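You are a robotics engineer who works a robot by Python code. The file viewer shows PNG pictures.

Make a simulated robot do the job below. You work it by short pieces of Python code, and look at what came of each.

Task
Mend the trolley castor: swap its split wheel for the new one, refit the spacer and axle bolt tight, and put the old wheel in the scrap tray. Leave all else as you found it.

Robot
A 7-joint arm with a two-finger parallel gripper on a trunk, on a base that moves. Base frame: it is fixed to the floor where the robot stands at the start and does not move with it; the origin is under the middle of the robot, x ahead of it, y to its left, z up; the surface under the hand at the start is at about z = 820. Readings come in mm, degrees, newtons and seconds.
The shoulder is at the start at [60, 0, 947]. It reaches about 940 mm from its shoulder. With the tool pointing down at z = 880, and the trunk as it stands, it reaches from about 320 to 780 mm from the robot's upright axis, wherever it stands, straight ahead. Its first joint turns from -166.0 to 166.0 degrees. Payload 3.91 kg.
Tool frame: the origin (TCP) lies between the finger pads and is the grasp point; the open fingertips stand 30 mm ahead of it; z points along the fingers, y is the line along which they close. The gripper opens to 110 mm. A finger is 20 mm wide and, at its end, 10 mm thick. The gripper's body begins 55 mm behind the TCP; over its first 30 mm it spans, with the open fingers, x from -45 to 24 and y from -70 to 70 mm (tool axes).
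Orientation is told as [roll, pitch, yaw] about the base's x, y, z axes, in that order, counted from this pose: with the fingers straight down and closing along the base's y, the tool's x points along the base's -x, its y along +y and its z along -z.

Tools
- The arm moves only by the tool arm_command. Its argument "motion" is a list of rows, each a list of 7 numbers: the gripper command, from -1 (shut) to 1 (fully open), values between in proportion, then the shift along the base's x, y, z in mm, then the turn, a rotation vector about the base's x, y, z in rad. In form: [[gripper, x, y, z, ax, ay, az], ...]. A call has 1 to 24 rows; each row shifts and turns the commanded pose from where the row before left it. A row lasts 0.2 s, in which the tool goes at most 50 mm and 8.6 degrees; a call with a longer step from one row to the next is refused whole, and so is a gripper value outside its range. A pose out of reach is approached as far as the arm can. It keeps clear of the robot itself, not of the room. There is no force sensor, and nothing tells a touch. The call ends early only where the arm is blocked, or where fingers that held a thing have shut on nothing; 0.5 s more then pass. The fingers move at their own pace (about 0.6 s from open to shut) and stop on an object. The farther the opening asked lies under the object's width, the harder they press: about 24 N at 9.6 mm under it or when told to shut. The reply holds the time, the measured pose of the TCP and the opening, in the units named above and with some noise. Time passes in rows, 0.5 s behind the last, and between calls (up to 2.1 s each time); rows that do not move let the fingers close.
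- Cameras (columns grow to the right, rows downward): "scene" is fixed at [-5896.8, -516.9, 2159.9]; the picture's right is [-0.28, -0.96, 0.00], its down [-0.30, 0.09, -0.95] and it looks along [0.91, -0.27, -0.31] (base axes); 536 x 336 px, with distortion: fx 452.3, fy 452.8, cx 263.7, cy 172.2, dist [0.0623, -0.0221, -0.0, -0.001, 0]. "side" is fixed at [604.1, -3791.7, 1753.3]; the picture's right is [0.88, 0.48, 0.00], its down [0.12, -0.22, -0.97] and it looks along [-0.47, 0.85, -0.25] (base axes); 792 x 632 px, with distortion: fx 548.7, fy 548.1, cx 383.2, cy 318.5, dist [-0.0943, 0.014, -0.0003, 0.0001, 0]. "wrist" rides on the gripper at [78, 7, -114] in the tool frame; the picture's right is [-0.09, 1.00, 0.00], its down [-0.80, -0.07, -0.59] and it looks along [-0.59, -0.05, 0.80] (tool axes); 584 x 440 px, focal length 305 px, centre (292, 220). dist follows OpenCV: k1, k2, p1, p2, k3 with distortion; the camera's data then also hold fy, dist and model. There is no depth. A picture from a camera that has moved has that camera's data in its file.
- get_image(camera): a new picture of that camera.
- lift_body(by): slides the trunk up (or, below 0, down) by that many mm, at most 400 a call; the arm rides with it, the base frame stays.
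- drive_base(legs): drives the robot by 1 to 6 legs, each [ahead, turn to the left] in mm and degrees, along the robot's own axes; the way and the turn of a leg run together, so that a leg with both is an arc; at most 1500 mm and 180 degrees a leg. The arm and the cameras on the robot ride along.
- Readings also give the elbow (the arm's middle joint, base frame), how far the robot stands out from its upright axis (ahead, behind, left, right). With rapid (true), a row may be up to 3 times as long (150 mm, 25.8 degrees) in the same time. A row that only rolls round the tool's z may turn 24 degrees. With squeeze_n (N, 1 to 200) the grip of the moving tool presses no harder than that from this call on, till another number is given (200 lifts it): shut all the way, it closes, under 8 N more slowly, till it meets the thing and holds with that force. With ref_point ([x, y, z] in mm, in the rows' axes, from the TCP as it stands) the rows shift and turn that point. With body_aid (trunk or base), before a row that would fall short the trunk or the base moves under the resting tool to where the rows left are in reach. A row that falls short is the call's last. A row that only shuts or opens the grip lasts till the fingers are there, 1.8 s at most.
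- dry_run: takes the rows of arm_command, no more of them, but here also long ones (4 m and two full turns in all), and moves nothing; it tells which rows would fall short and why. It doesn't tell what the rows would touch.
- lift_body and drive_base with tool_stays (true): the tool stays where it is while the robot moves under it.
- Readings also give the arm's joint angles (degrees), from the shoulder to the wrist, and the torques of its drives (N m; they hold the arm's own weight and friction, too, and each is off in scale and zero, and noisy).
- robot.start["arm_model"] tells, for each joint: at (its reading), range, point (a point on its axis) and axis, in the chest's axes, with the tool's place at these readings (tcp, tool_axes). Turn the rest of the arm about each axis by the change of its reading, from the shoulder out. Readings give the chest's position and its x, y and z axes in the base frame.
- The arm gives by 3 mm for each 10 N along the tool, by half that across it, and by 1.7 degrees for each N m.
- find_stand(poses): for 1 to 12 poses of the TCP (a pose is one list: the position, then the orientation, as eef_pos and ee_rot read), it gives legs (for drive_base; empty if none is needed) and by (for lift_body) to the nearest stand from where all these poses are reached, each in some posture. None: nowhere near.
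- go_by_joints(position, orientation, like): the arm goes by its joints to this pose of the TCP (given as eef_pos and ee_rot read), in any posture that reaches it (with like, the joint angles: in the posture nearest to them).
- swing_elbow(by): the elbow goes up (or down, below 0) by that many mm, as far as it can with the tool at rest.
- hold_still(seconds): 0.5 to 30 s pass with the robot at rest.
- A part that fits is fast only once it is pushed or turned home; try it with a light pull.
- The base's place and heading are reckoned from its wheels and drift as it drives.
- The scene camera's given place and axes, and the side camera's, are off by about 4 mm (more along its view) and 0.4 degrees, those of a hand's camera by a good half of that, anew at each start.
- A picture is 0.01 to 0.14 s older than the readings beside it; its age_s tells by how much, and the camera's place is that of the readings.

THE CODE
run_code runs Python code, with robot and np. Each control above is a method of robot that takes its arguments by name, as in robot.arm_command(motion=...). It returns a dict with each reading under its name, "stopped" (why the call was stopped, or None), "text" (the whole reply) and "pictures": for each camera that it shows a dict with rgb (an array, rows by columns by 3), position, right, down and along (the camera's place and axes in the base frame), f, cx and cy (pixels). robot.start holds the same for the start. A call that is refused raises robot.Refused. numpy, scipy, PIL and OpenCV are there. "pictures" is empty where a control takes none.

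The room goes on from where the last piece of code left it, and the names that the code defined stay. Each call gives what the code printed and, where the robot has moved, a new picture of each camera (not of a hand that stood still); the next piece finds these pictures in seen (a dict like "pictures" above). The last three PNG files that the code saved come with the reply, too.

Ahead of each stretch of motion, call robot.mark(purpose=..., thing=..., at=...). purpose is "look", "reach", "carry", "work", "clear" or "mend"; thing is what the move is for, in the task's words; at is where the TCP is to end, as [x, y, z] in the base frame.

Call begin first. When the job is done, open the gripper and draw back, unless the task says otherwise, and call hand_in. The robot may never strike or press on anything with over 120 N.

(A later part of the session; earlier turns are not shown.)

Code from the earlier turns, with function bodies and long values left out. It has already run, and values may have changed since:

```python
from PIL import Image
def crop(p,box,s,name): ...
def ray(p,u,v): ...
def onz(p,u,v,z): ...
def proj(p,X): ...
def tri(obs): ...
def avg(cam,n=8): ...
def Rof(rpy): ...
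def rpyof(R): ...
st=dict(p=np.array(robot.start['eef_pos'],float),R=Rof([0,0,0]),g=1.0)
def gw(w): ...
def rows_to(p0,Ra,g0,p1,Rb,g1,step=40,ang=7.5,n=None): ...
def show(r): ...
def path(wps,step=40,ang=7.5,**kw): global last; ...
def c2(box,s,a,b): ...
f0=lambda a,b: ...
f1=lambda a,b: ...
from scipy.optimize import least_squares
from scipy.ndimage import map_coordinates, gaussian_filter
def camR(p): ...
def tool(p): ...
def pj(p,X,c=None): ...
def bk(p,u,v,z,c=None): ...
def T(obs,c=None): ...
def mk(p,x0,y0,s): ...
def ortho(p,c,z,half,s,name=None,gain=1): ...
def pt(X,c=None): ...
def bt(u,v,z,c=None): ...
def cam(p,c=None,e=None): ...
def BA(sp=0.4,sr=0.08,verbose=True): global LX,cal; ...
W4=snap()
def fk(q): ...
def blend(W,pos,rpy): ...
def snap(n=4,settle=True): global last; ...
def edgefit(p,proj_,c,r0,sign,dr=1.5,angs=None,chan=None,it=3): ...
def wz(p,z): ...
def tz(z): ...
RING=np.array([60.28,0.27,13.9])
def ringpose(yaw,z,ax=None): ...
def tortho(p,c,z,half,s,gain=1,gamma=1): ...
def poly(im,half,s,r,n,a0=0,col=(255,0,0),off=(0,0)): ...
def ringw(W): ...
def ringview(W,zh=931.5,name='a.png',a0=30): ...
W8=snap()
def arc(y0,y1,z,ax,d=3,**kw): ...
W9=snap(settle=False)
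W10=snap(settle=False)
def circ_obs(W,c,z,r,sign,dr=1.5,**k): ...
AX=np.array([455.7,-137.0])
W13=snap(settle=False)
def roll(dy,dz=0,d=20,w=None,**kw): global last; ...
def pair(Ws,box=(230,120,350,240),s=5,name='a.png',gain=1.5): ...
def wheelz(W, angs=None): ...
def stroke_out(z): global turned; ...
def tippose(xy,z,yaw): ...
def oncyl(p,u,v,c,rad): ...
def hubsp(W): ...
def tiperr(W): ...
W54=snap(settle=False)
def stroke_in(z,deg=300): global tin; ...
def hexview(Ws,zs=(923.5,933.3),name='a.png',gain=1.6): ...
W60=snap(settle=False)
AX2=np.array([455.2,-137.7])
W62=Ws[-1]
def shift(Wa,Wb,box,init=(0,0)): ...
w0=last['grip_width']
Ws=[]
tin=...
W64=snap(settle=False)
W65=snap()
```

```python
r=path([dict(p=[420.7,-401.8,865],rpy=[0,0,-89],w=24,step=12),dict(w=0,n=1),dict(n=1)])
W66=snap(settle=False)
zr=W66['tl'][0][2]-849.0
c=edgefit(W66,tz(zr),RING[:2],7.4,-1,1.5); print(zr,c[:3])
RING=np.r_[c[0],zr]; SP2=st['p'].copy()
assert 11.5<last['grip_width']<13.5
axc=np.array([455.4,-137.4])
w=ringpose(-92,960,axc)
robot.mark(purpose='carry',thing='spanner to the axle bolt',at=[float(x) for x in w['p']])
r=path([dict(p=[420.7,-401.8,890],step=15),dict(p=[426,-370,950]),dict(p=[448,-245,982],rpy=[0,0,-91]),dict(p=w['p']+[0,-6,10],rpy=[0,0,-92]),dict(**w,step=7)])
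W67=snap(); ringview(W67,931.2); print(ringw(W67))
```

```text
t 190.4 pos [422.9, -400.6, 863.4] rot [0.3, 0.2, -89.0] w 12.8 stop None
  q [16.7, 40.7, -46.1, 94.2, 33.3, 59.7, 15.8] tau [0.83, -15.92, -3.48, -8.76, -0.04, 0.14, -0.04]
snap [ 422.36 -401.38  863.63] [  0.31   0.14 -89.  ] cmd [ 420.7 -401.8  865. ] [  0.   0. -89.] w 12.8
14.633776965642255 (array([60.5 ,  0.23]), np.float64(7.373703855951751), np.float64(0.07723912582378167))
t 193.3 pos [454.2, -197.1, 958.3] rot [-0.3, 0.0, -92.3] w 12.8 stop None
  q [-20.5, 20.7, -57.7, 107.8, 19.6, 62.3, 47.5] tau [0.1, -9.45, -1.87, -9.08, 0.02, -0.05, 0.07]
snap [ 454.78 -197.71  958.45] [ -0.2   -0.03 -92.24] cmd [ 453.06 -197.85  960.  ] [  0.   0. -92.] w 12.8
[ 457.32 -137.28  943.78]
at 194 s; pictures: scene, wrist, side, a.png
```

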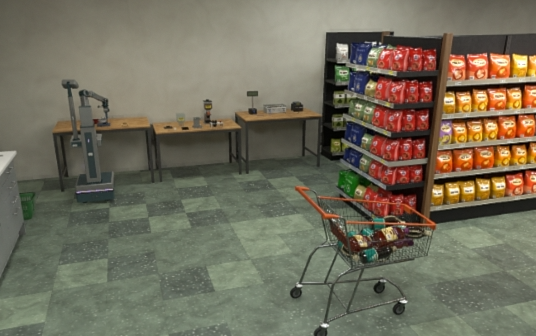

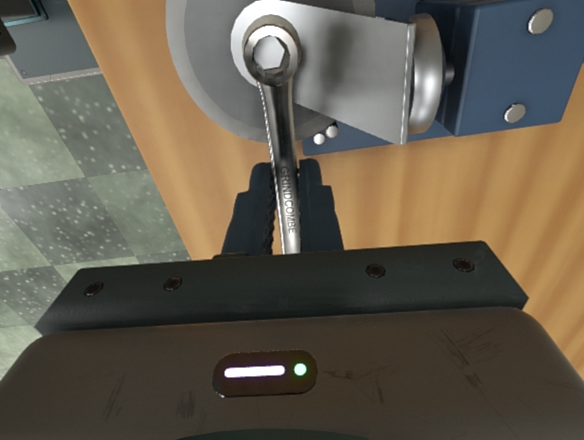

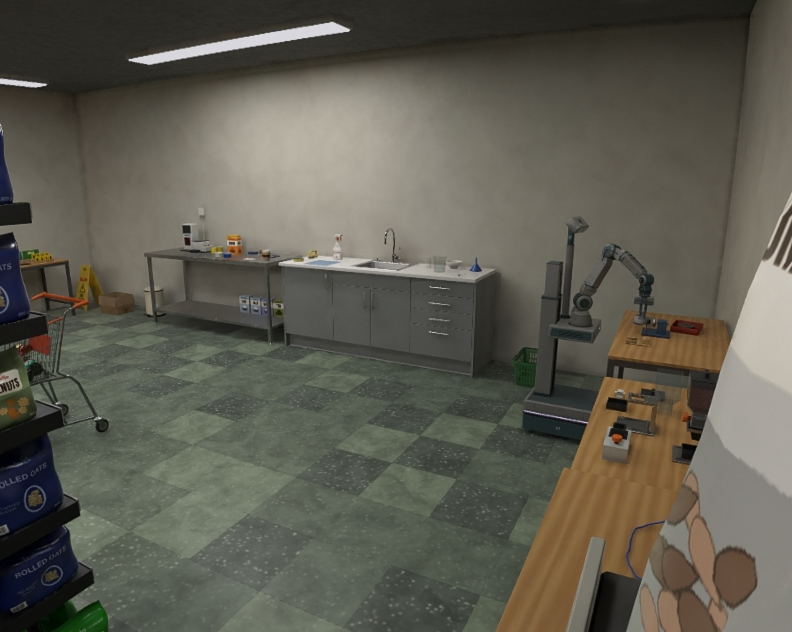

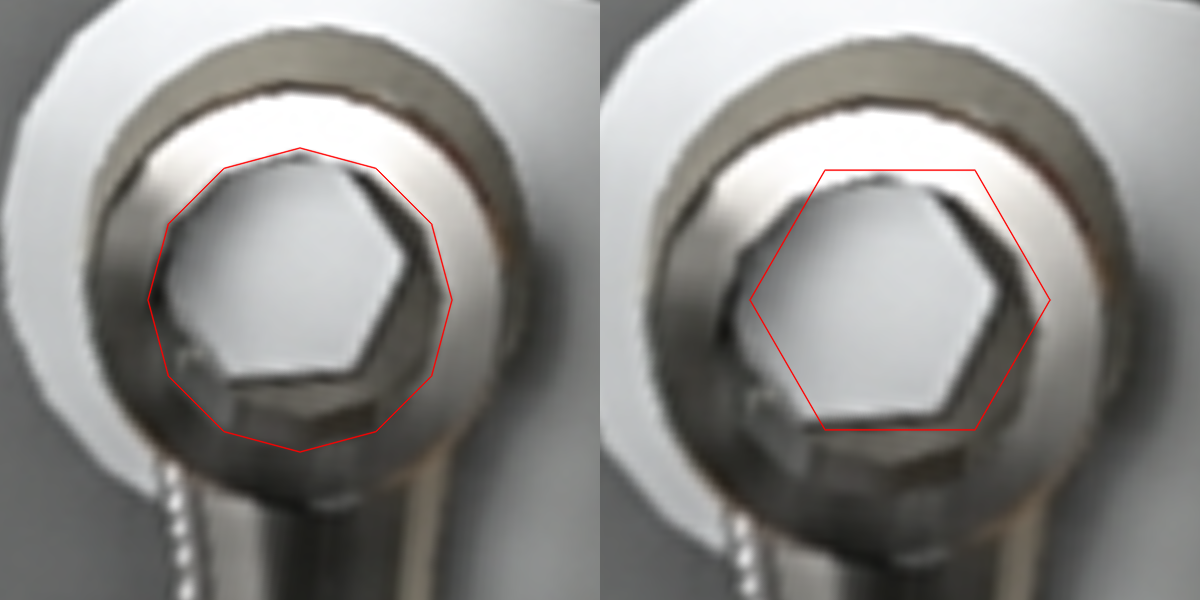

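```python
axc=axc+[-1.7,-0.05]
robot.mark(purpose='work',thing='ring of the spanner onto the axle bolt',at=[float(x) for x in ringpose(-87.2,947,axc)['p']])
r=path([dict(**ringpose(-87.1,957,axc),n=2)])
W68=snap(); ringview(W68,931.2); print(ringw(W68))
```

```text
t 194.4 pos [458.6, -196.0, 953.9] rot [-0.1, 0.1, -87.5] w 12.8 stop None
  q [-19.2, 21.0, -56.0, 107.5, 19.6, 62.0, 42.9] tau [0.61, -10.02, -2.19, -9.37, -0.01, 0.12, -0.08]
snap [ 458.4  -196.91  954.43] [ -0.14  -0.02 -87.45] cmd [ 456.53 -197.88  957.  ] [  0.    0.  -87.1] w 12.8
[ 455.9  -136.47  939.78]
at 195 s; pictures: scene, wrist, side, a.png
```

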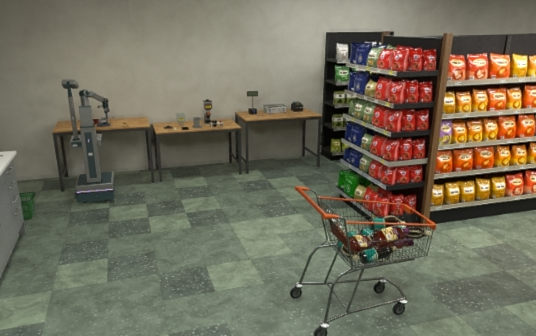

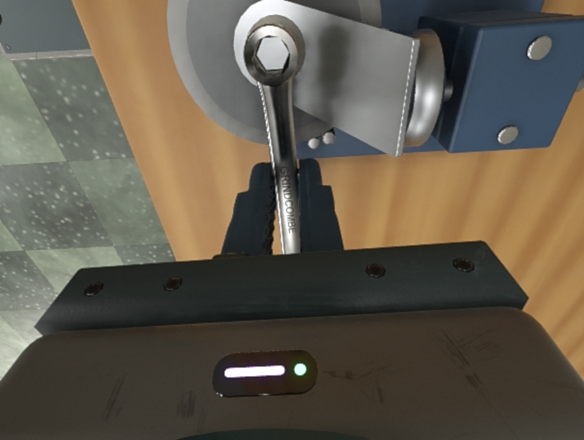

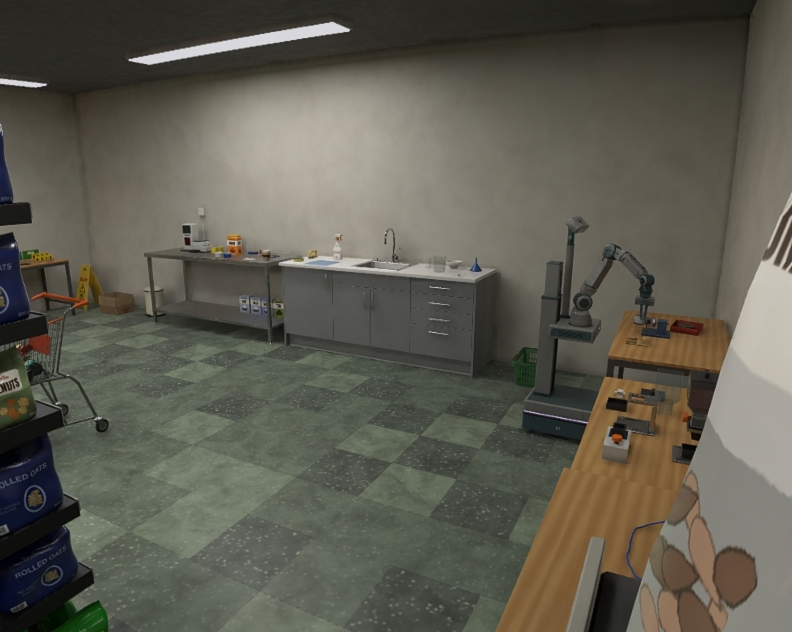

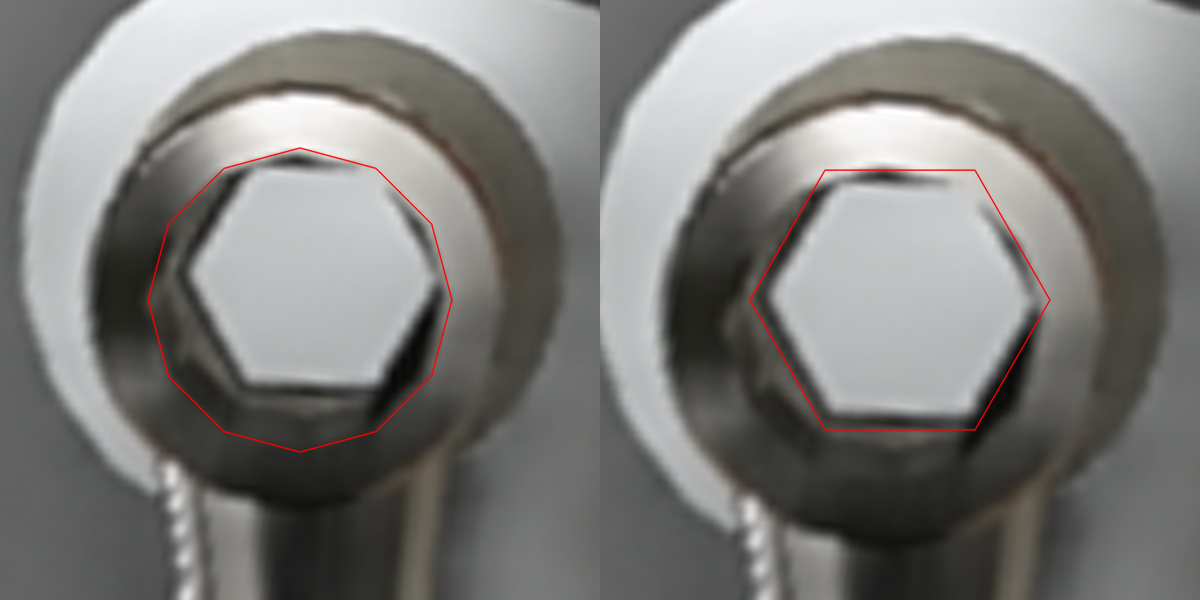

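```python
r=path([dict(**ringpose(-88.2,956.3,axc),n=1),dict(**ringpose(-88.2,948.3,axc),step=2.5)])
W69=snap(settle=False); ringview(W69,931.2); print(ringw(W69))
```

```text
t 196.2 pos [456.0, -196.2, 947.8] rot [-0.1, 0.3, -88.6] w 12.8 stop None
  q [-19.0, 21.4, -55.9, 108.4, 20.3, 61.0, 43.4] tau [0.33, -9.42, -1.93, -8.68, -0.07, 0.23, -0.05]
snap [ 456.17 -197.18  948.06] [ -0.11   0.22 -88.58] cmd [ 455.37 -197.93  948.3 ] [  0.    0.  -88.2] w 12.8
[ 454.87 -136.64  933.66]
at 196 s; pictures: scene, wrist, side, a.png
```

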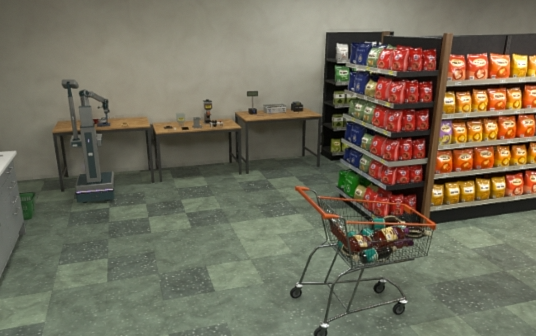

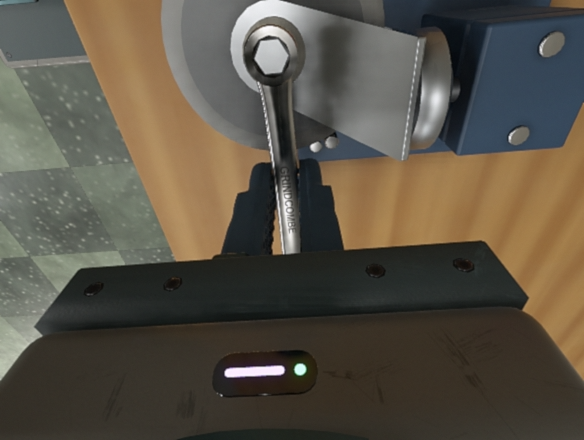

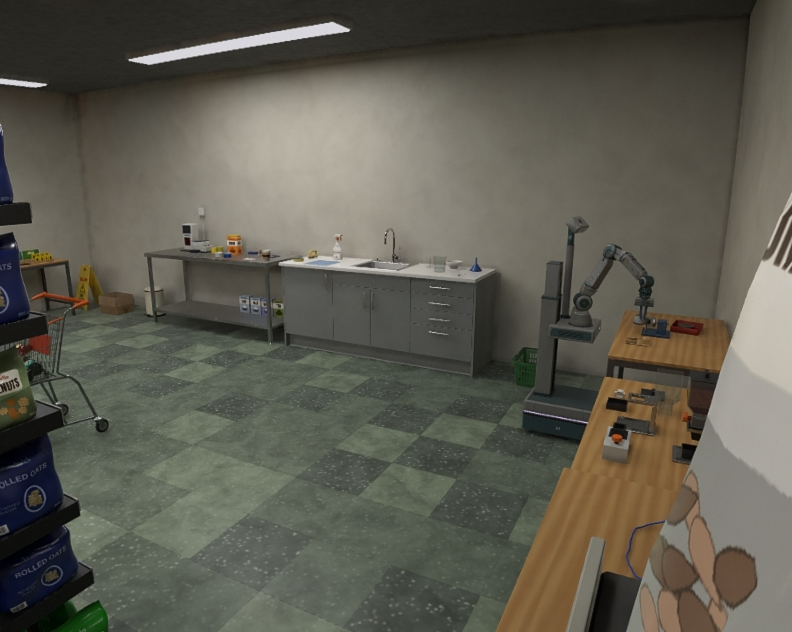

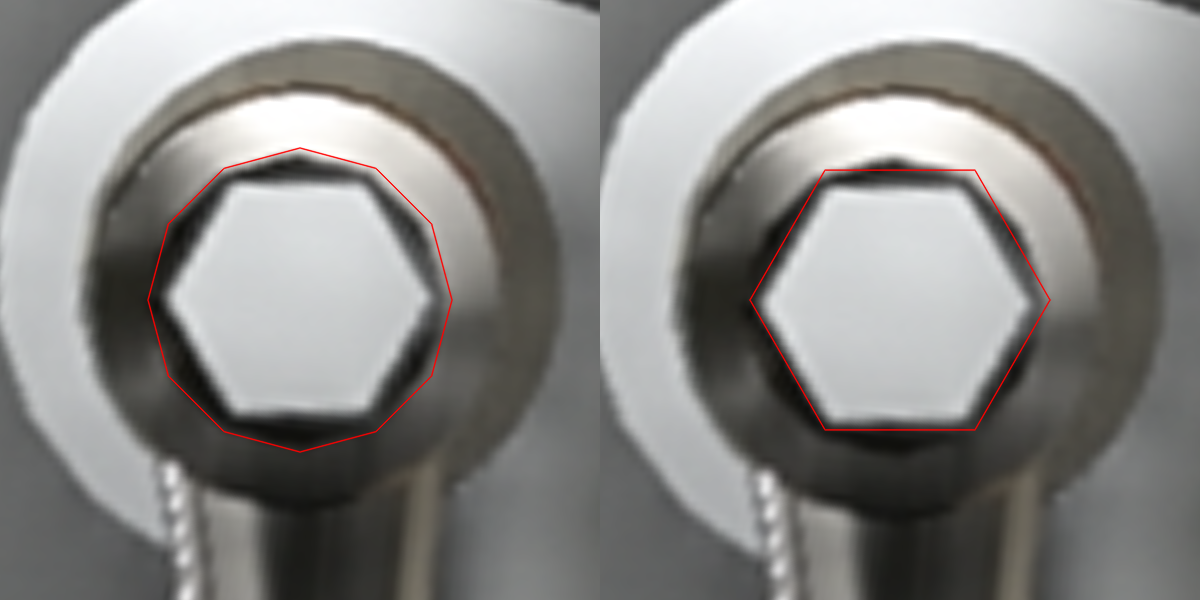

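```python
tau0=np.array(W69['r']['joint torques']); off0=W69['tl'][0]-st['p']
def load(W):
    r=W['r']; t,R,J=fk(r['joint angles']); dt=np.array(r['joint torques'])-tau0
    wgt=1/np.array([.4,.6,.4,.5,.1,.1,.05]); Fw=np.linalg.lstsq((J.T)*wgt[:,None],dt*wgt,rcond=None)[0]
    rr=(W['tl'][0][:2]-AX)/1000; Tz=rr[0]*Fw[1]-rr[1]*Fw[0]+Fw[5]
    lag=W['tl'][1].T@(W['tl'][0]-W['cmd'][0]-off0)
    print('  F',Fw[:3],'M',Fw[3:],'bolt torque',round(Tz,2),'lag(tool)',lag); return Tz
yaw=-88.2; zc=947.8
robot.mark(purpose='work',thing='tighten the axle bolt',at=[float(x) for x in ringpose(-100,947,axc)['p']])
for i in range(2):
    r=arc(yaw,yaw-3.5,zc,axc,d=1.8); yaw-=3.5
    W70=snap(settle=False,n=3); Tz=load(W70)
    if abs(Tz)>0.7 or last['stopped']: break
ringview(W70,931.2)
```

```text
t 196.9 pos [453.1, -197.0, 946.4] rot [0.0, 0.2, -91.8] w 12.8 stop None
  q [-19.6, 21.2, -56.7, 109.0, 20.5, 60.7, 46.2] tau [0.51, -9.71, -2.86, -7.14, -1.02, 0.3, -0.15]
snap [ 453.59 -197.14  946.25] [ -0.02   0.25 -91.85] cmd [ 451.68 -197.91  947.8 ] [  0.    0.  -91.7] w 12.8
  F [-7.78  2.99  0.21] M [-1.29 -0.8   0.1 ] bolt torque -0.38 lag(tool) [0.07 1.12 1.3 ]
t 197.6 pos [449.4, -197.1, 946.4] rot [0.3, 0.2, -95.4] w 12.8 stop None
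  q [-20.6, 20.8, -57.8, 109.9, 20.6, 60.1, 49.4] tau [0.75, -9.44, -2.39, -7.77, -0.68, 0.6, -0.03]
snap [ 450.49 -197.72  946.5 ] [  0.29   0.2  -95.38] cmd [ 447.99 -197.68  947.8 ] [  0.    0.  -95.2] w 12.8
  F [-3.37  0.81  0.57] M [-0.39  0.08 -0.02] bolt torque -0.23 lag(tool) [-0.62  1.76  1.06]
at 198 s; pictures: scene, wrist, side, a.png
```

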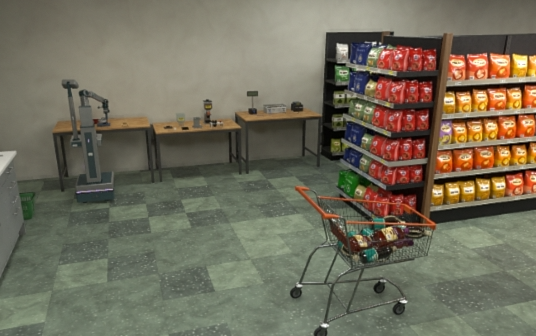

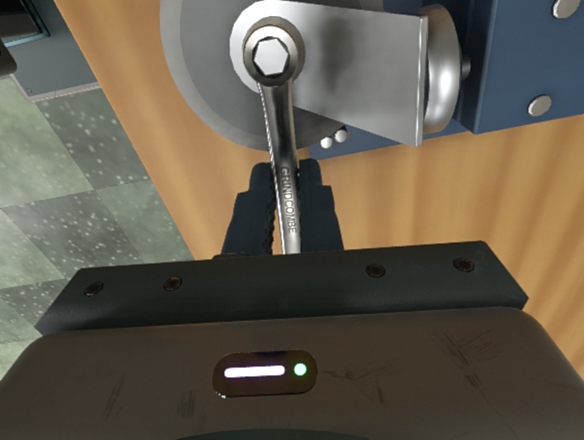

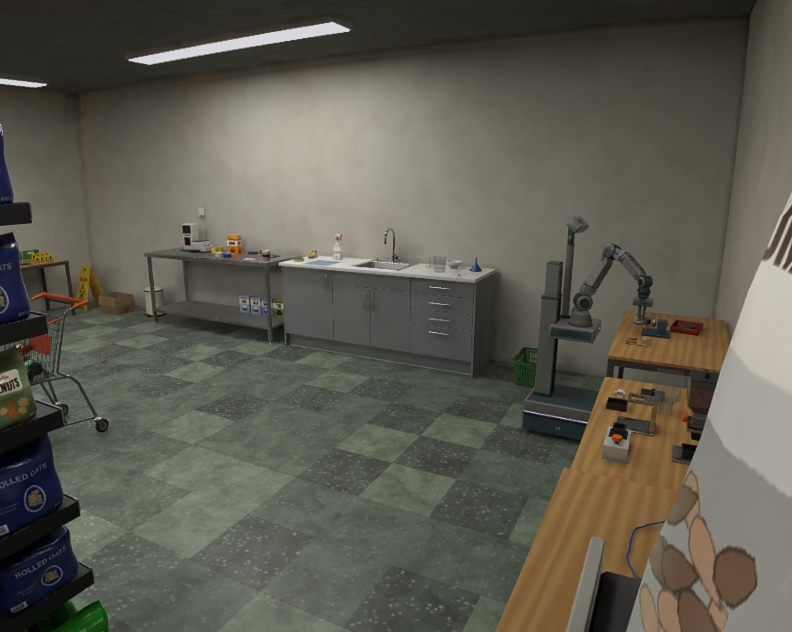

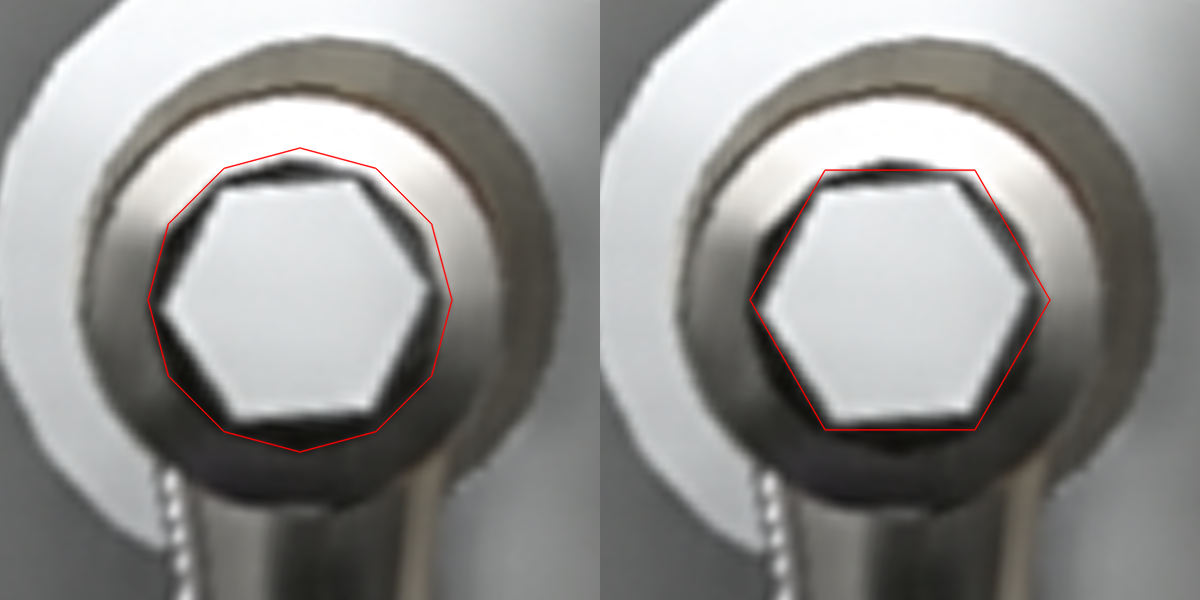

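```python
def hexang(W):
    # angle of the bright top face against the tool (CCW positive)
    c,rr,e,pts=edgefit(W,tz(RING[2]+1.2),RING[:2],6.2,-1,1.1,it=1)
    best=None
    for a0 in range(-25,35,10):
        def f(x):
            n=np.radians(-x[2]+np.arange(6)*60); return ((pts-x[:2])@np.stack([np.cos(n),np.sin(n)])).max(1)-x[3]
        s=least_squares(f,[*c,a0+.1,5.9],loss='cauchy',f_scale=.1)
        if best is None or s.cost<best.cost: best=s
    a=(best.x[2]+30)%60-30; print('  hex vs tool',round(a,1),'world',round(rpyof(W['tl'][1])[2]+90+a,1),'centre',best.x[:2]); return a
for W in (W8,W9,W10,W69,W70): hexang(W)
for i in range(3):
    r=arc(yaw,yaw-3.5,zc,axc,d=1.8); yaw-=3.5
    W71=snap(settle=False,n=3); Tz=load(W71); a=hexang(W71)
    if abs(Tz)>0.7 or last['stopped'] or a>9: break
ringview(W71,931.2)
```

```text
hex vs tool 0.0 world -58.7 centre [59.9  -0.18]
  hex vs tool -1.4 world -47.9 centre [59.8  -0.27]
  hex vs tool -1.2 world 0.7 centre [59.79 -0.51]
  hex vs tool -0.0 world 1.4 centre [60.41  0.07]
  hex vs tool 4.0 world -1.4 centre [60.35 -0.07]
t 198.3 pos [446.1, -195.7, 947.5] rot [-0.1, -0.1, -98.7] w 12.8 stop None
  q [-21.6, 20.7, -58.9, 110.4, 20.3, 60.2, 52.8] tau [-0.03, -9.57, -2.37, -7.5, -0.38, 0.39, 0.0]
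snap [ 446.38 -196.46  946.79] [ -0.02  -0.08 -98.68] cmd [ 444.32 -197.22  947.8 ] [  0.    0.  -98.7] w 12.8
  F [-5.33  3.35  0.11] M [-0.85 -0.7  -0.05] bolt torque -0.4 lag(tool) [0.21 1.24 0.77]
  hex vs tool 4.1 world -4.6 centre [60.31 -0.26]
t 199.2 pos [442.8, -195.9, 946.6] rot [0.3, -0.1, -102.4] w 12.8 stop None
  q [-22.5, 20.2, -60.0, 111.2, 20.4, 59.8, 55.9] tau [0.9, -8.91, -2.91, -7.38, -0.93, 0.71, -0.02]
snap [ 442.94 -195.55  946.62] [   0.28   -0.03 -102.26] cmd [ 440.69 -196.53  947.8 ] [   0.     0.  -102.2] w 12.8
  F [-4.03  0.32  0.19] M [-0.42  0.24 -0.03] bolt torque -0.27 lag(tool) [0.55 1.37 0.95]
  hex vs tool 4.2 world -8.1 centre [60.31 -0.29]
t 199.9 pos [440.5, -194.9, 946.4] rot [0.3, 0.0, -105.7] w 12.8 stop None
  q [-23.6, 20.0, -61.0, 111.8, 20.4, 59.6, 59.0] tau [0.64, -9.06, -2.51, -6.92, -0.61, 0.72, -0.03]
snap [ 439.97 -195.73  946.91] [   0.29   -0.02 -105.63] cmd [ 437.11 -195.63  947.8 ] [   0.     0.  -105.7] w 12.8
  F [-4.92  1.5  -0.93] M [-0.4  -0.21 -0.02] bolt torque -0.34 lag(tool) [-0.26  2.21  0.66]
  hex vs tool 4.5 world -11.2 centre [60.31 -0.42]
at 200 s; pictures: scene, wrist, side, a.png
```

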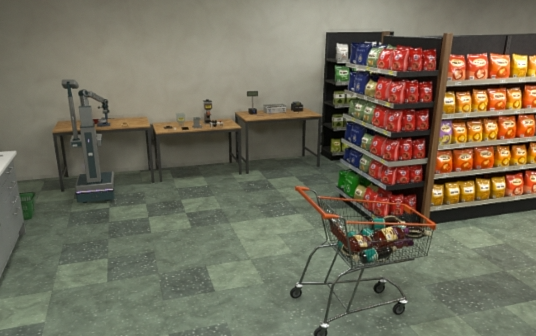

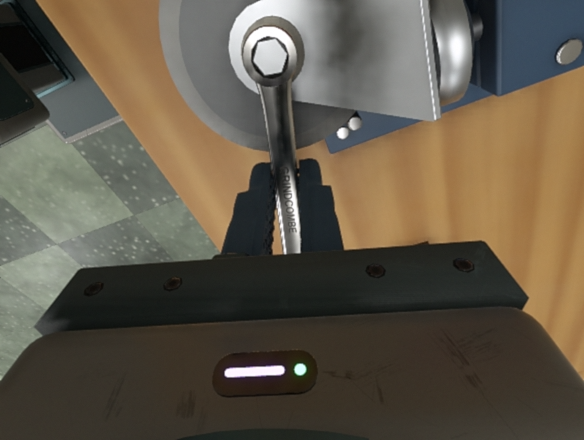

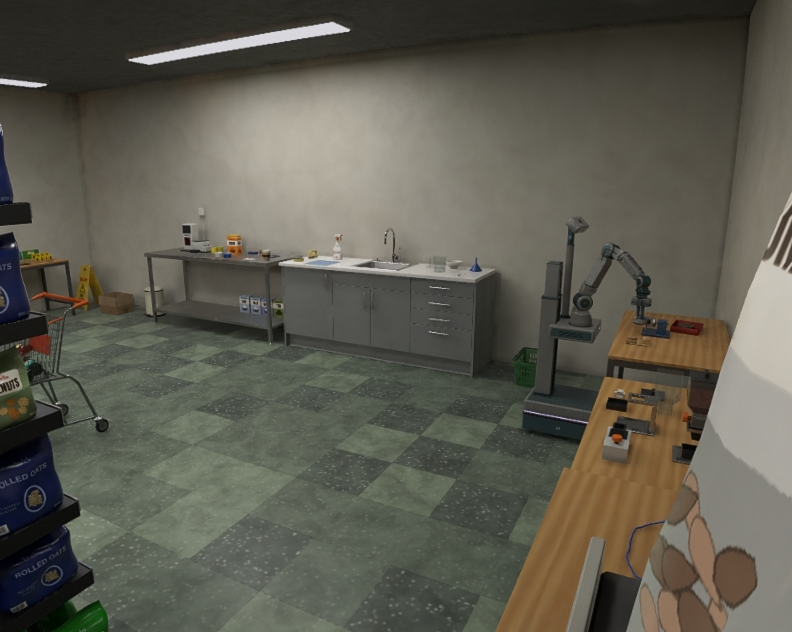

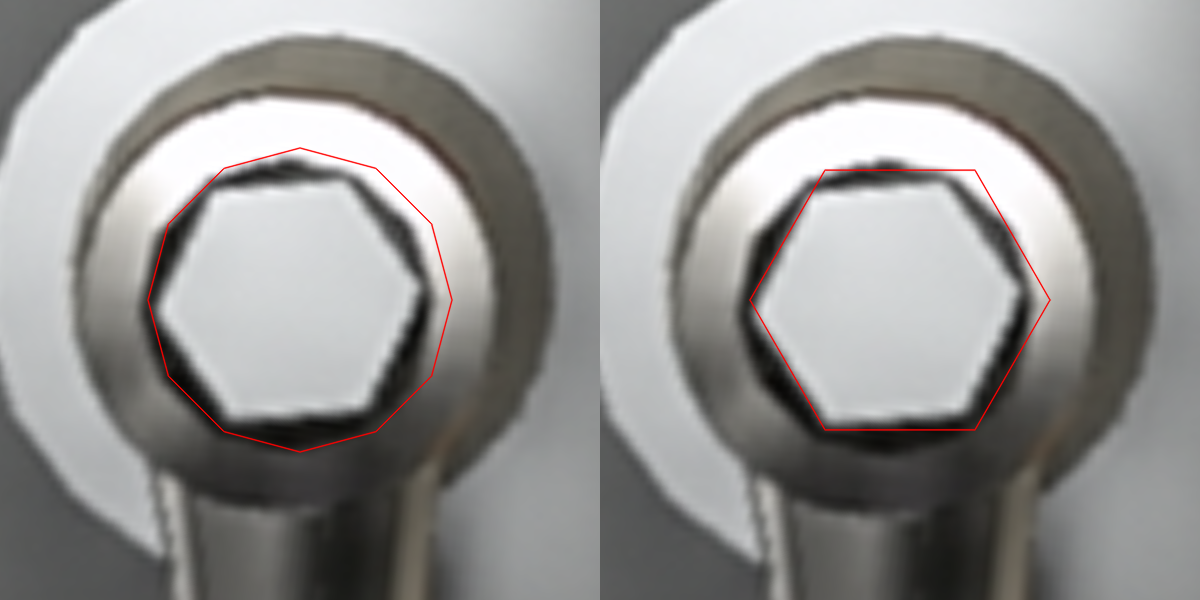

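```python
for i in range(5):
    r=arc(yaw,yaw-5,zc,axc,d=2.5); yaw-=5
    W72=snap(settle=False,n=3); Tz=load(W72); a=hexang(W72)
    if abs(Tz)>0.65 or last['stopped'] or a>8: break
ringview(W72,931.2)
```

```text
t 200.9 pos [435.2, -192.7, 947.2] rot [0.3, -0.1, -110.7] w 12.8 stop None
  q [-25.3, 19.6, -62.8, 112.8, 20.3, 59.2, 64.1] tau [0.61, -7.79, -2.42, -5.86, -0.75, 1.03, 0.13]
snap [ 434.9  -192.72  947.23] [   0.36   -0.08 -110.71] cmd [ 432.1  -193.96  947.8 ] [   0.     0.  -110.7] w 12.8
  F [-4.42  1.43 -3.44] M [-0.34  0.3  -0.19] bolt torque -0.46 lag(tool) [1.17 1.69 0.34]
  hex vs tool 4.9 world -15.8 centre [60.29 -0.47]
t 201.8 pos [429.2, -190.8, 947.1] rot [0.3, -0.1, -115.5] w 12.8 stop None
  q [-26.9, 19.2, -64.4, 113.7, 20.3, 59.1, 68.7] tau [1.36, -7.68, -2.56, -6.14, -0.6, 0.84, 0.14]
snap [ 429.64 -191.29  946.46] [   0.31   -0.03 -115.51] cmd [ 427.26 -191.86  947.8 ] [   0.     0.  -115.7] w 12.8
  F [-2.01 -1.61 -4.78] M [ 0.27  0.54 -0.19] bolt torque -0.26 lag(tool) [0.53 1.5  1.1 ]
  hex vs tool 5.4 world -20.1 centre [60.31 -0.71]
t 202.6 pos [425.5, -189.5, 948.1] rot [0.5, -0.2, -120.6] w 12.8 stop None
  q [-29.7, 19.3, -67.4, 114.7, 20.8, 58.8, 73.0] tau [0.51, -6.95, -2.28, -5.46, -0.52, 1.23, 0.21]
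snap [ 425.77 -189.41  947.09] [   0.51   -0.18 -120.48] cmd [ 422.62 -189.35  947.8 ] [   0.     0.  -120.7] w 12.8
  F [-2.29  0.36 -5.51] M [ 0.17  0.72 -0.27] bolt torque -0.4 lag(tool) [0.51 2.44 0.49]
  hex vs tool 5.7 world -24.8 centre [60.31 -0.89]
t 203.4 pos [420.7, -187.9, 948.1] rot [0.4, -0.3, -125.2] w 12.8 stop None
  q [-31.5, 19.2, -69.2, 115.4, 20.8, 58.8, 77.7] tau [0.88, -6.68, -1.95, -5.58, -0.25, 1.3, 0.36]
snap [ 421.52 -187.76  947.69] [   0.44   -0.31 -125.17] cmd [ 418.21 -186.45  947.8 ] [   0.     0.  -125.7] w 12.8
  F [ 1.08 -1.73 -7.04] M [ 0.8   1.29 -0.42] bolt torque -0.31 lag(tool) [-0.23  3.24 -0.11]
  hex vs tool 6.6 world -28.5 centre [60.33 -1.16]
t 204.2 pos [417.9, -184.1, 947.9] rot [0.6, 0.1, -130.0] w 12.9 stop None
  q [-33.5, 18.8, -71.2, 116.4, 20.9, 58.5, 82.4] tau [0.76, -7.05, -2.71, -4.08, -0.85, 1.4, 0.48]
snap [ 417.57 -184.07  947.46] [   0.62    0.05 -130.09] cmd [ 414.08 -183.17  947.8 ] [   0.     0.  -130.7] w 12.9
  F [-7.32  3.14 -5.73] M [-0.64  0.21 -0.54] bolt torque -1.01 lag(tool) [0.48 3.12 0.13]
  hex vs tool 6.6 world -33.5 centre [60.38 -1.33]
at 204 s; pictures: scene, wrist, side, a.png
```

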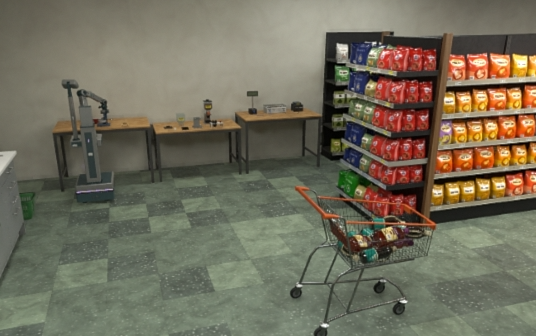

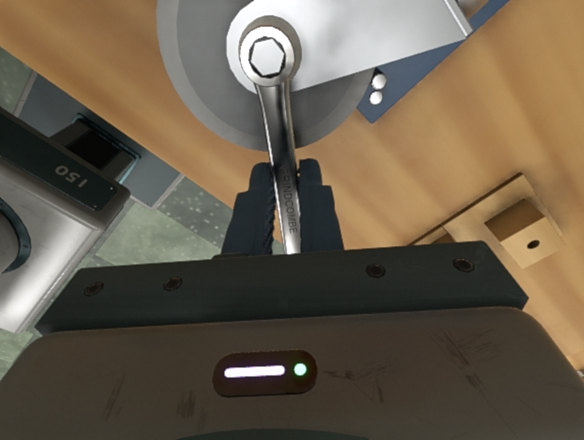

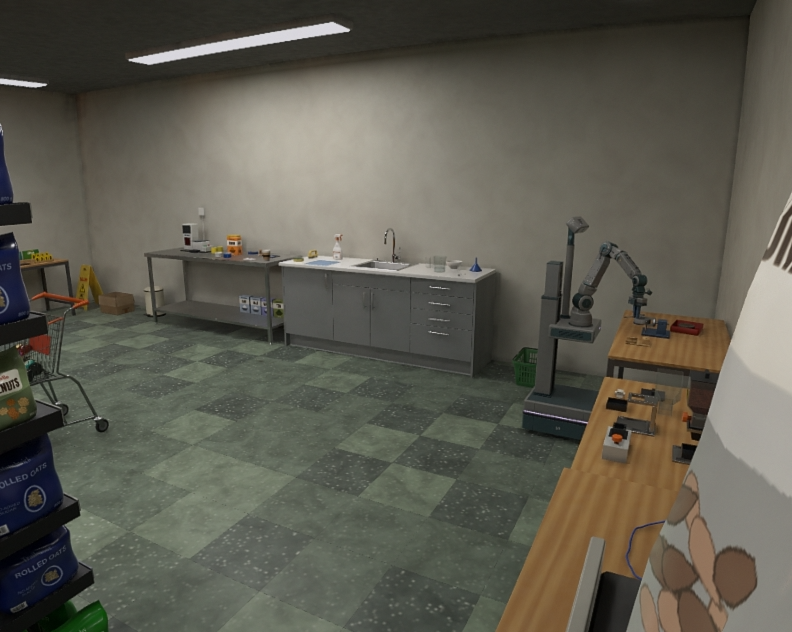

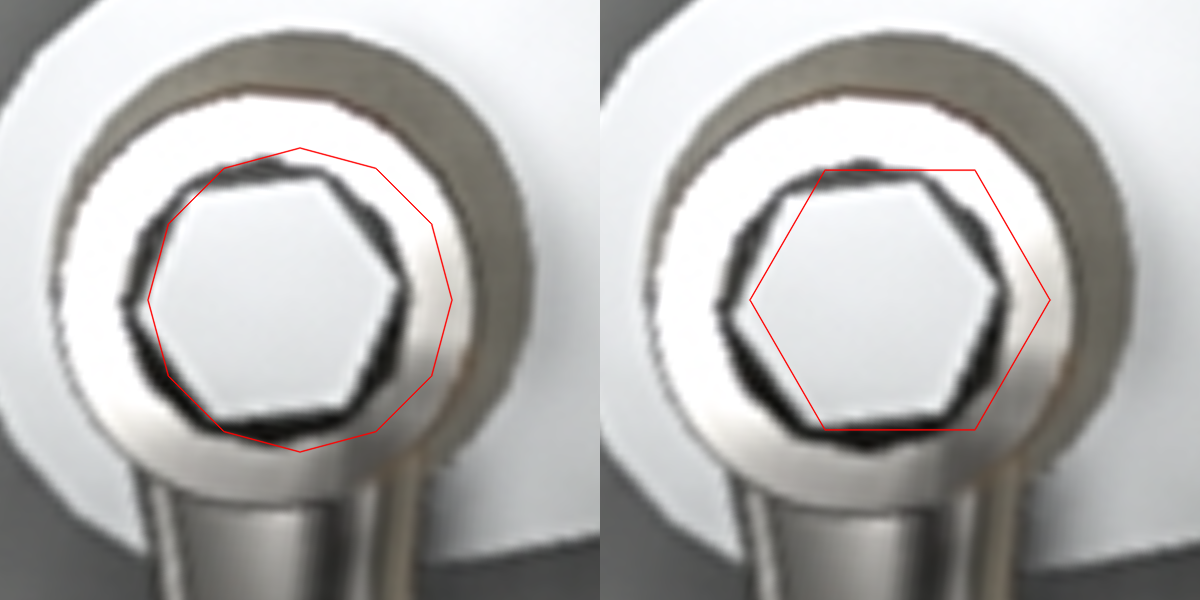

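```python
lead=0.0; cy=-1.33
def hexfit(W,c0):
    c,rr,e,pts=edgefit(W,tz(RING[2]+1.2),c0,6.2,-1,1.2,it=2)
    def f(x):
        n=np.radians(-x[2]+np.arange(6)*60); return ((pts-x[:2])@np.stack([np.cos(n),np.sin(n)])).max(1)-x[3]
    s=least_squares(f,[*c,6,5.9],loss='cauchy',f_scale=.1); wa=(rpyof(W['tl'][1])[2]+90+s.x[2]+180)%360-180
    print('  hex vs tool',round(s.x[2],1),'world',round(wa,1),'centre',s.x[:2]); return s.x[2],wa,s.x[:2]
hc=np.array([60.38,-1.33]); hw=-33.5
def tstep(d):
    global yaw,lead,hc,hw,W73
    l1=lead+float(np.clip(0.8*(-hc[1]-0.3),-0.5,1.2))+0.2
    wp=[]
    for k in (0.5,1):
        w=ringpose(yaw-d*k,zc,axc); w['p']=w['p']-w['R'][:,1]*(lead+(l1-lead)*k); w['n']=1; wp.append(w)
    path(wp); yaw-=d; lead=l1
    W73=snap(settle=False,n=3); Tz=load(W73); a,h,hc=hexfit(W73,hc); adv=hw-h; hw=h; print('  lead',round(lead,1),'advance',round(adv,1))
    return Tz,a,adv
for i in range(3):
    Tz,a,adv=tstep(4)
    if abs(Tz)>1.7 or last['stopped'] or a>10 or adv<1.5 or last['grip_width']>13.5: break
ringview(W73,931.2)
```

```text
t 204.9 pos [414.9, -182.0, 947.3] rot [0.7, 0.0, -134.1] w 12.9 stop None
  q [-35.5, 18.6, -72.9, 117.2, 20.9, 58.3, 86.3] tau [0.92, -6.35, -2.24, -3.68, -0.54, 2.38, 0.38]
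snap [ 414.8  -181.64  947.64] [   0.64    0.02 -134.04] cmd [ 410.26 -179.57  947.8 ] [   0.     0.  -134.7] w 12.9
  F [-2.42 -0.44 -7.57] M [ 1.08  1.57 -0.44] bolt torque -0.53 lag(tool) [ 0.58  4.65 -0.03]
  hex vs tool 6.9 world -37.1 centre [60.36 -1.48]
  lead 1.0 advance 3.6
t 205.6 pos [412.0, -178.8, 948.5] rot [0.6, 0.1, -138.0] w 12.9 stop None
  q [-37.5, 18.4, -74.8, 118.0, 21.0, 58.1, 90.3] tau [0.17, -6.15, -1.51, -2.86, -0.16, 2.9, 0.43]
snap [ 411.93 -178.83  947.69] [   0.63    0.07 -137.93] cmd [ 406.67 -175.58  947.8 ] [   0.     0.  -138.7] w 12.9
  F [-2.42  1.67 -8.78] M [ 1.3   1.61 -0.49] bolt torque -0.67 lag(tool) [ 0.64  5.96 -0.07]
  hex vs tool 6.8 world -41.1 centre [60.38 -1.39]
  lead 2.2 advance 4.0
t 206.3 pos [408.7, -174.0, 946.8] rot [0.9, 0.3, -142.2] w 12.9 stop None
  q [-40.0, 18.2, -77.0, 118.8, 21.1, 57.7, 94.5] tau [-0.41, -6.17, -1.14, -1.92, -0.11, 3.46, 0.37]
snap [ 408.84 -174.84  947.48] [   0.9     0.25 -142.16] cmd [ 403.47 -171.35  947.8 ] [   0.     0.  -142.7] w 12.9
  F [-4.7   4.23 -8.74] M [ 1.24  1.45 -0.43] bolt torque -0.81 lag(tool) [1.01 6.14 0.18]
  hex vs tool 6.7 world -45.5 centre [60.41 -1.35]
  lead 3.2 advance 4.4
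at 206 s; pictures: scene, wrist, side, a.png
```

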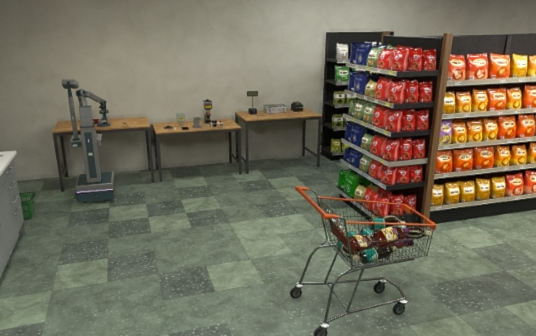

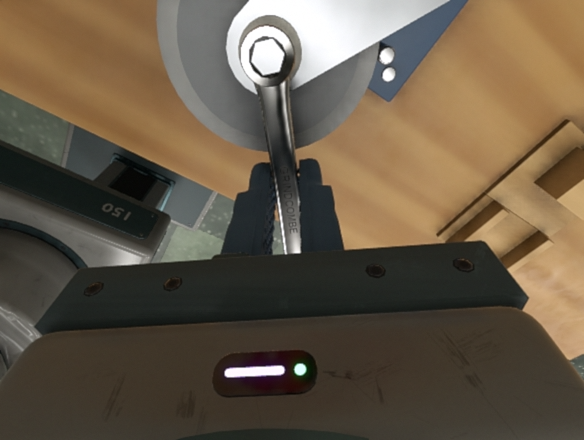

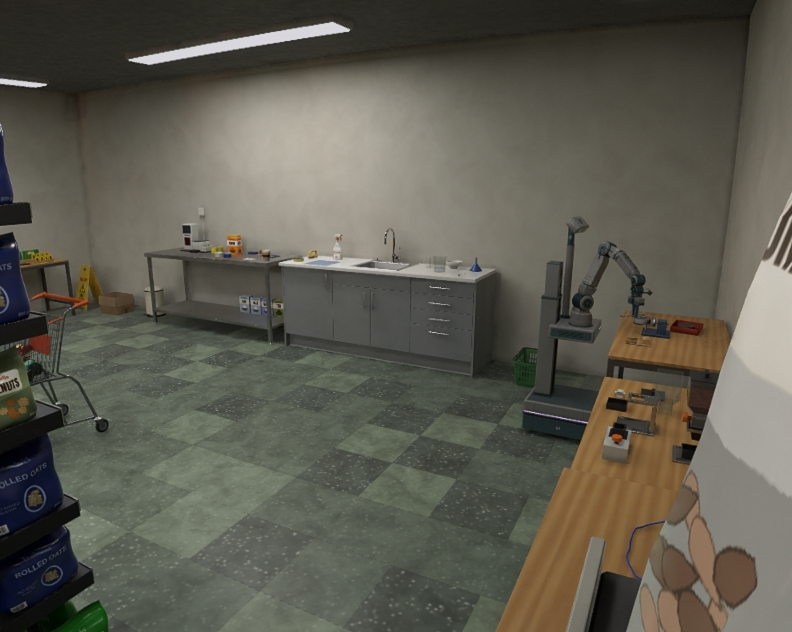

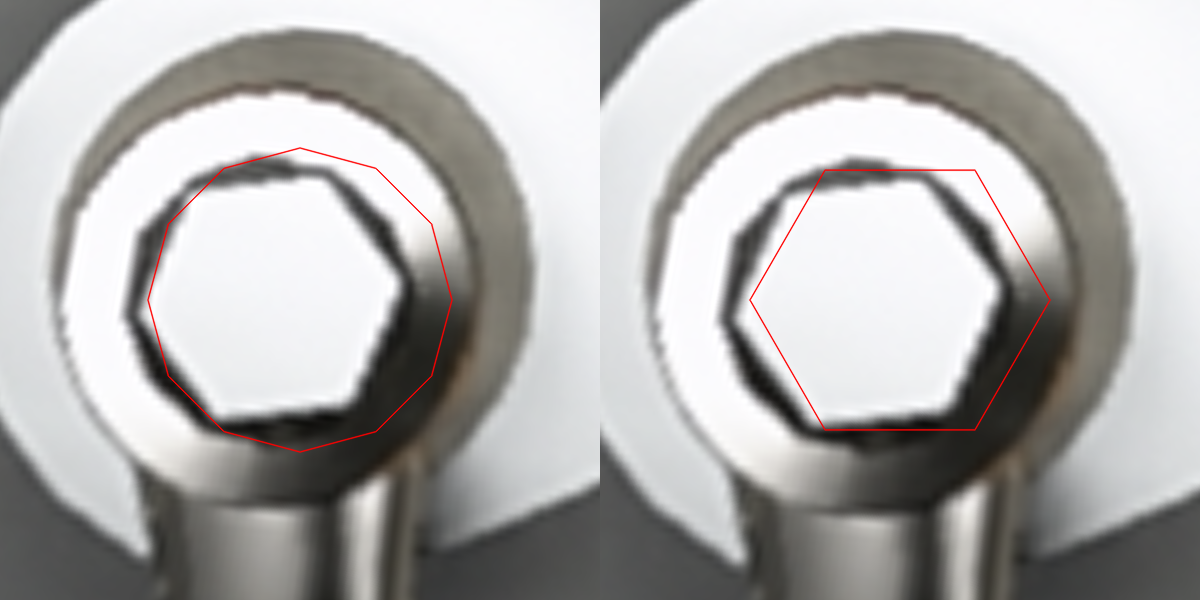

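```python
def load(W):
    r=W['r']; t,R,J=fk(r['joint angles']); tau=np.array(r['joint torques'])
    B=np.zeros((6,3)); B[0,0]=B[1,1]=B[5,2]=1; B[4,0]=-0.018; B[3,1]=0.018
    x=np.linalg.solve((J.T@B)[4:],tau[4:]); rr=(W['tl'][0][:2]-AX)/1000; Tz=rr[0]*x[1]-rr[1]*x[0]+x[2]
    print('  F,Mz',x,'bolt torque',round(Tz,2)); return Tz
for W in (W9,W10,W70,W71,W72,W73): load(W)
for i in range(4):
    Tz,a,adv=tstep(4)
    if abs(Tz)>2.0 or last['stopped'] or a>10 or adv<2 or last['grip_width']>13.5: break
ringview(W73,931.2)
```

```text
F,Mz [3.1  2.31 0.03] bolt torque 0.06
  F,Mz [ 1.59  2.77 -0.05] bolt torque 0.05
  F,Mz [-4.34 -0.46  0.03] bolt torque -0.23
  F,Mz [-4.47  0.21  0.03] bolt torque -0.24
  F,Mz [-8.49  0.78 -0.48] bolt torque -0.91
  F,Mz [-11.64  10.39  -0.37] bolt torque -1.3
t 207.1 pos [405.5, -170.6, 947.5] rot [1.1, 0.3, -146.3] w 12.9 stop None
  q [-42.5, 18.2, -79.2, 119.7, 21.2, 57.5, 98.7] tau [-0.72, -5.29, 0.01, -1.32, 0.11, 4.19, 0.3]
snap [ 405.35 -171.14  947.67] [   1.09    0.32 -146.23] cmd [ 400.66 -166.89  947.8 ] [   0.     0.  -146.7] w 12.9
  F,Mz [-12.86  13.71  -0.3 ] bolt torque -1.43
  hex vs tool 6.3 world -49.9 centre [60.47 -1.14]
  lead 4.3 advance 4.4
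t 208.0 pos [404.1, -167.2, 947.1] rot [0.9, 0.2, -150.4] w 12.9 stop None
  q [-44.6, 18.6, -81.2, 120.2, 21.6, 57.6, 102.7] tau [-1.22, -5.51, 0.47, -0.97, 0.37, 4.36, 0.31]
snap [ 404.19 -167.71  947.69] [   0.94    0.22 -150.4 ] cmd [ 398.31 -162.36  947.8 ] [   0.     0.  -150.7] w 12.9
  F,Mz [-12.33  15.22  -0.31] bolt torque -1.47
  hex vs tool 5.7 world -54.7 centre [60.46 -1.1 ]
  lead 5.2 advance 4.8
t 208.9 pos [401.4, -163.5, 948.1] rot [1.1, 0.1, -154.5] w 12.9 stop None
  q [-47.0, 19.1, -83.4, 120.9, 22.2, 57.6, 106.5] tau [-1.84, -5.82, 0.7, -1.57, 0.87, 4.46, 0.28]
snap [ 401.57 -163.73  947.8 ] [   1.08    0.13 -154.46] cmd [ 396.34 -157.68  947.8 ] [   0.     0.  -154.7] w 12.9
  F,Mz [-10.54  17.43  -0.28] bolt torque -1.5
  hex vs tool 6.5 world -58.0 centre [60.49 -1.  ]
  lead 6.0 advance 3.2
t 209.6 pos [399.9, -158.8, 947.9] rot [1.2, 0.1, -158.4] w 12.9 stop None
  q [-49.1, 19.8, -85.5, 121.5, 22.8, 57.8, 110.0] tau [-2.61, -5.14, 0.95, -0.24, 0.99, 5.34, 0.38]
snap [ 399.96 -159.87  947.71] [   1.23    0.15 -158.37] cmd [ 394.8  -152.91  947.8 ] [   0.     0.  -158.7] w 12.9
  F,Mz [-12.77  20.69  -0.38] bolt torque -1.83
  hex vs tool 6.5 world -61.8 centre [60.48 -1.  ]
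  lead 6.8 advance 3.9
at 210 s; pictures: scene, wrist, side, a.png
```

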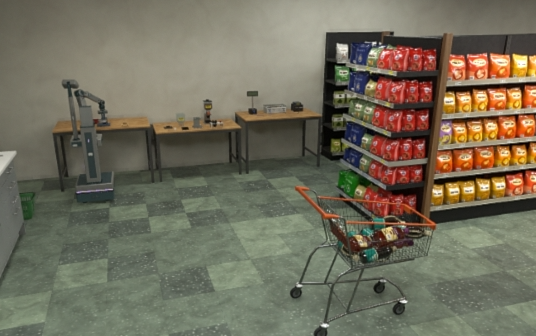

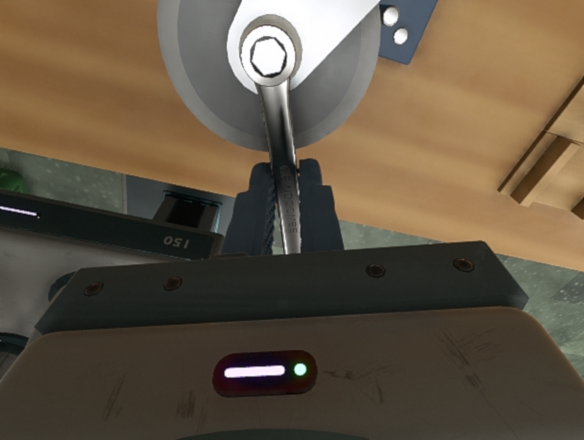

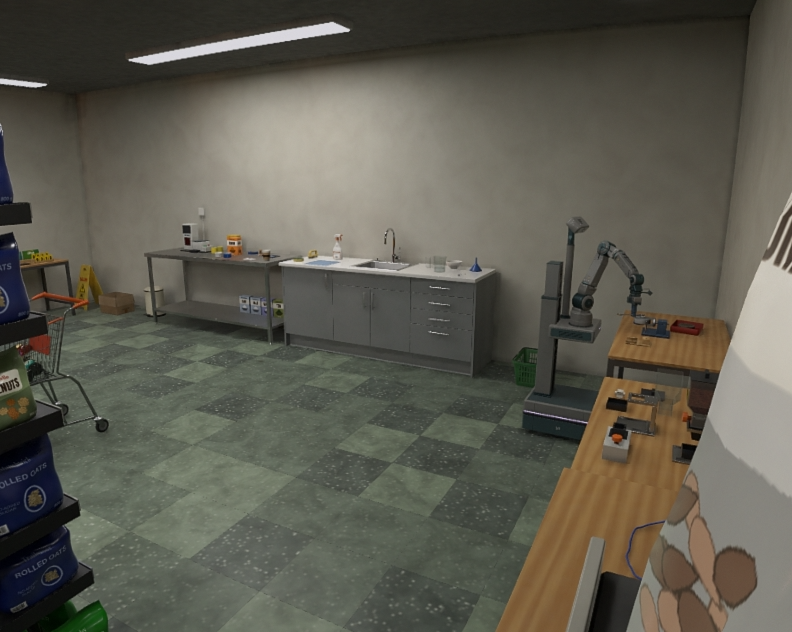

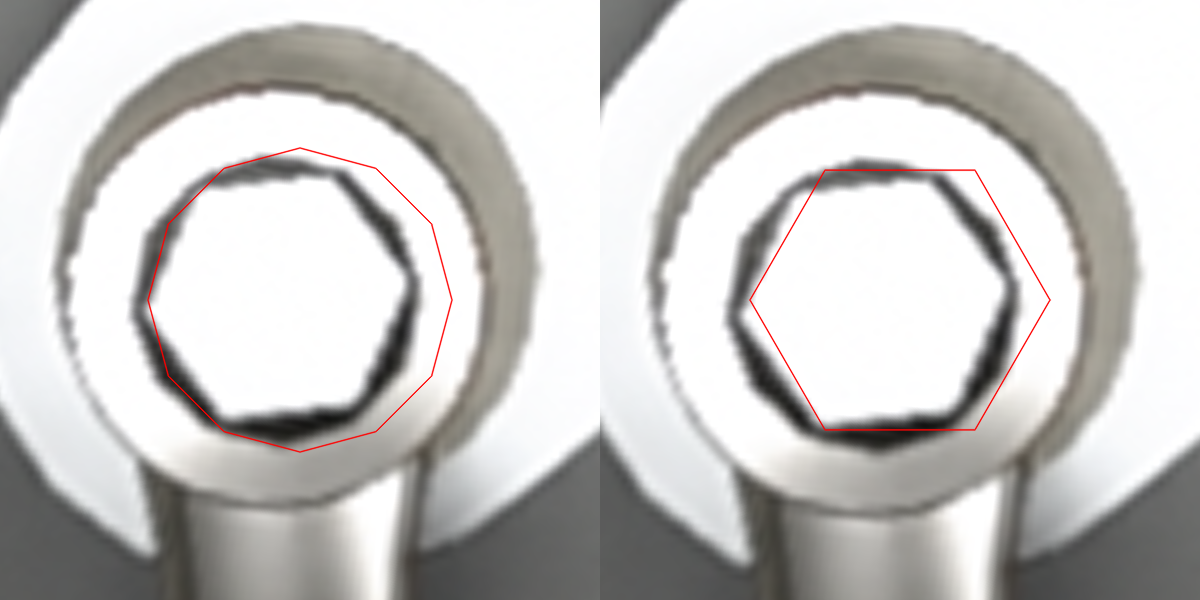

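```python
for i in range(4):
    Tz,a,adv=tstep(5)
    if abs(Tz)>2.35 or abs(Tz)<1.5 or last['stopped'] or a>10 or adv<2 or last['grip_width']>13.4: break
ringview(W73,931.2)
```

```text
t 210.5 pos [398.1, -154.5, 947.8] rot [1.3, 0.3, -163.4] w 12.9 stop None
  q [-51.5, 20.9, -87.9, 122.1, 24.0, 58.1, 114.4] tau [-3.43, -5.21, 2.11, -1.06, 1.79, 5.3, 0.25]
snap [ 397.66 -155.01  947.68] [   1.29    0.34 -163.34] cmd [ 393.46 -146.99  947.8 ] [   0.     0.  -163.7] w 12.9
  F,Mz [-8.95 23.7  -0.25] bolt torque -1.79
  hex vs tool 6.6 world -66.8 centre [60.48 -1.  ]
  lead 7.5 advance 4.9
t 211.2 pos [395.4, -149.4, 947.7] rot [1.2, 0.1, -168.4] w 12.9 stop None
  q [-53.2, 22.2, -89.8, 122.5, 25.4, 58.8, 118.4] tau [-4.08, -5.16, 2.48, -0.93, 2.2, 6.0, 0.49]
snap [ 395.73 -149.78  947.31] [   1.14    0.16 -168.36] cmd [ 392.71 -140.96  947.8 ] [   0.     0.  -168.7] w 12.9
  F,Mz [-9.46 27.19 -0.49] bolt torque -2.24
  hex vs tool 6.3 world -72.1 centre [60.47 -1.08]
  lead 8.3 advance 5.3
t 211.9 pos [395.2, -144.4, 947.0] rot [1.6, 0.5, -173.2] w 12.9 stop None
  q [-55.2, 23.7, -92.0, 123.1, 26.9, 59.1, 122.3] tau [-4.85, -5.41, 3.76, -1.17, 3.11, 6.4, 0.43]
snap [ 394.93 -145.24  947.21] [   1.57    0.46 -173.15] cmd [ 392.54 -134.81  947.8 ] [   0.     0.  -173.7] w 12.9
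  F,Mz [-6.31 31.84 -0.43] bolt torque -2.41
  hex vs tool 6.5 world -76.7 centre [60.51 -1.19]
  lead 9.1 advance 4.6
at 212 s; pictures: scene, wrist, side, a.png
```

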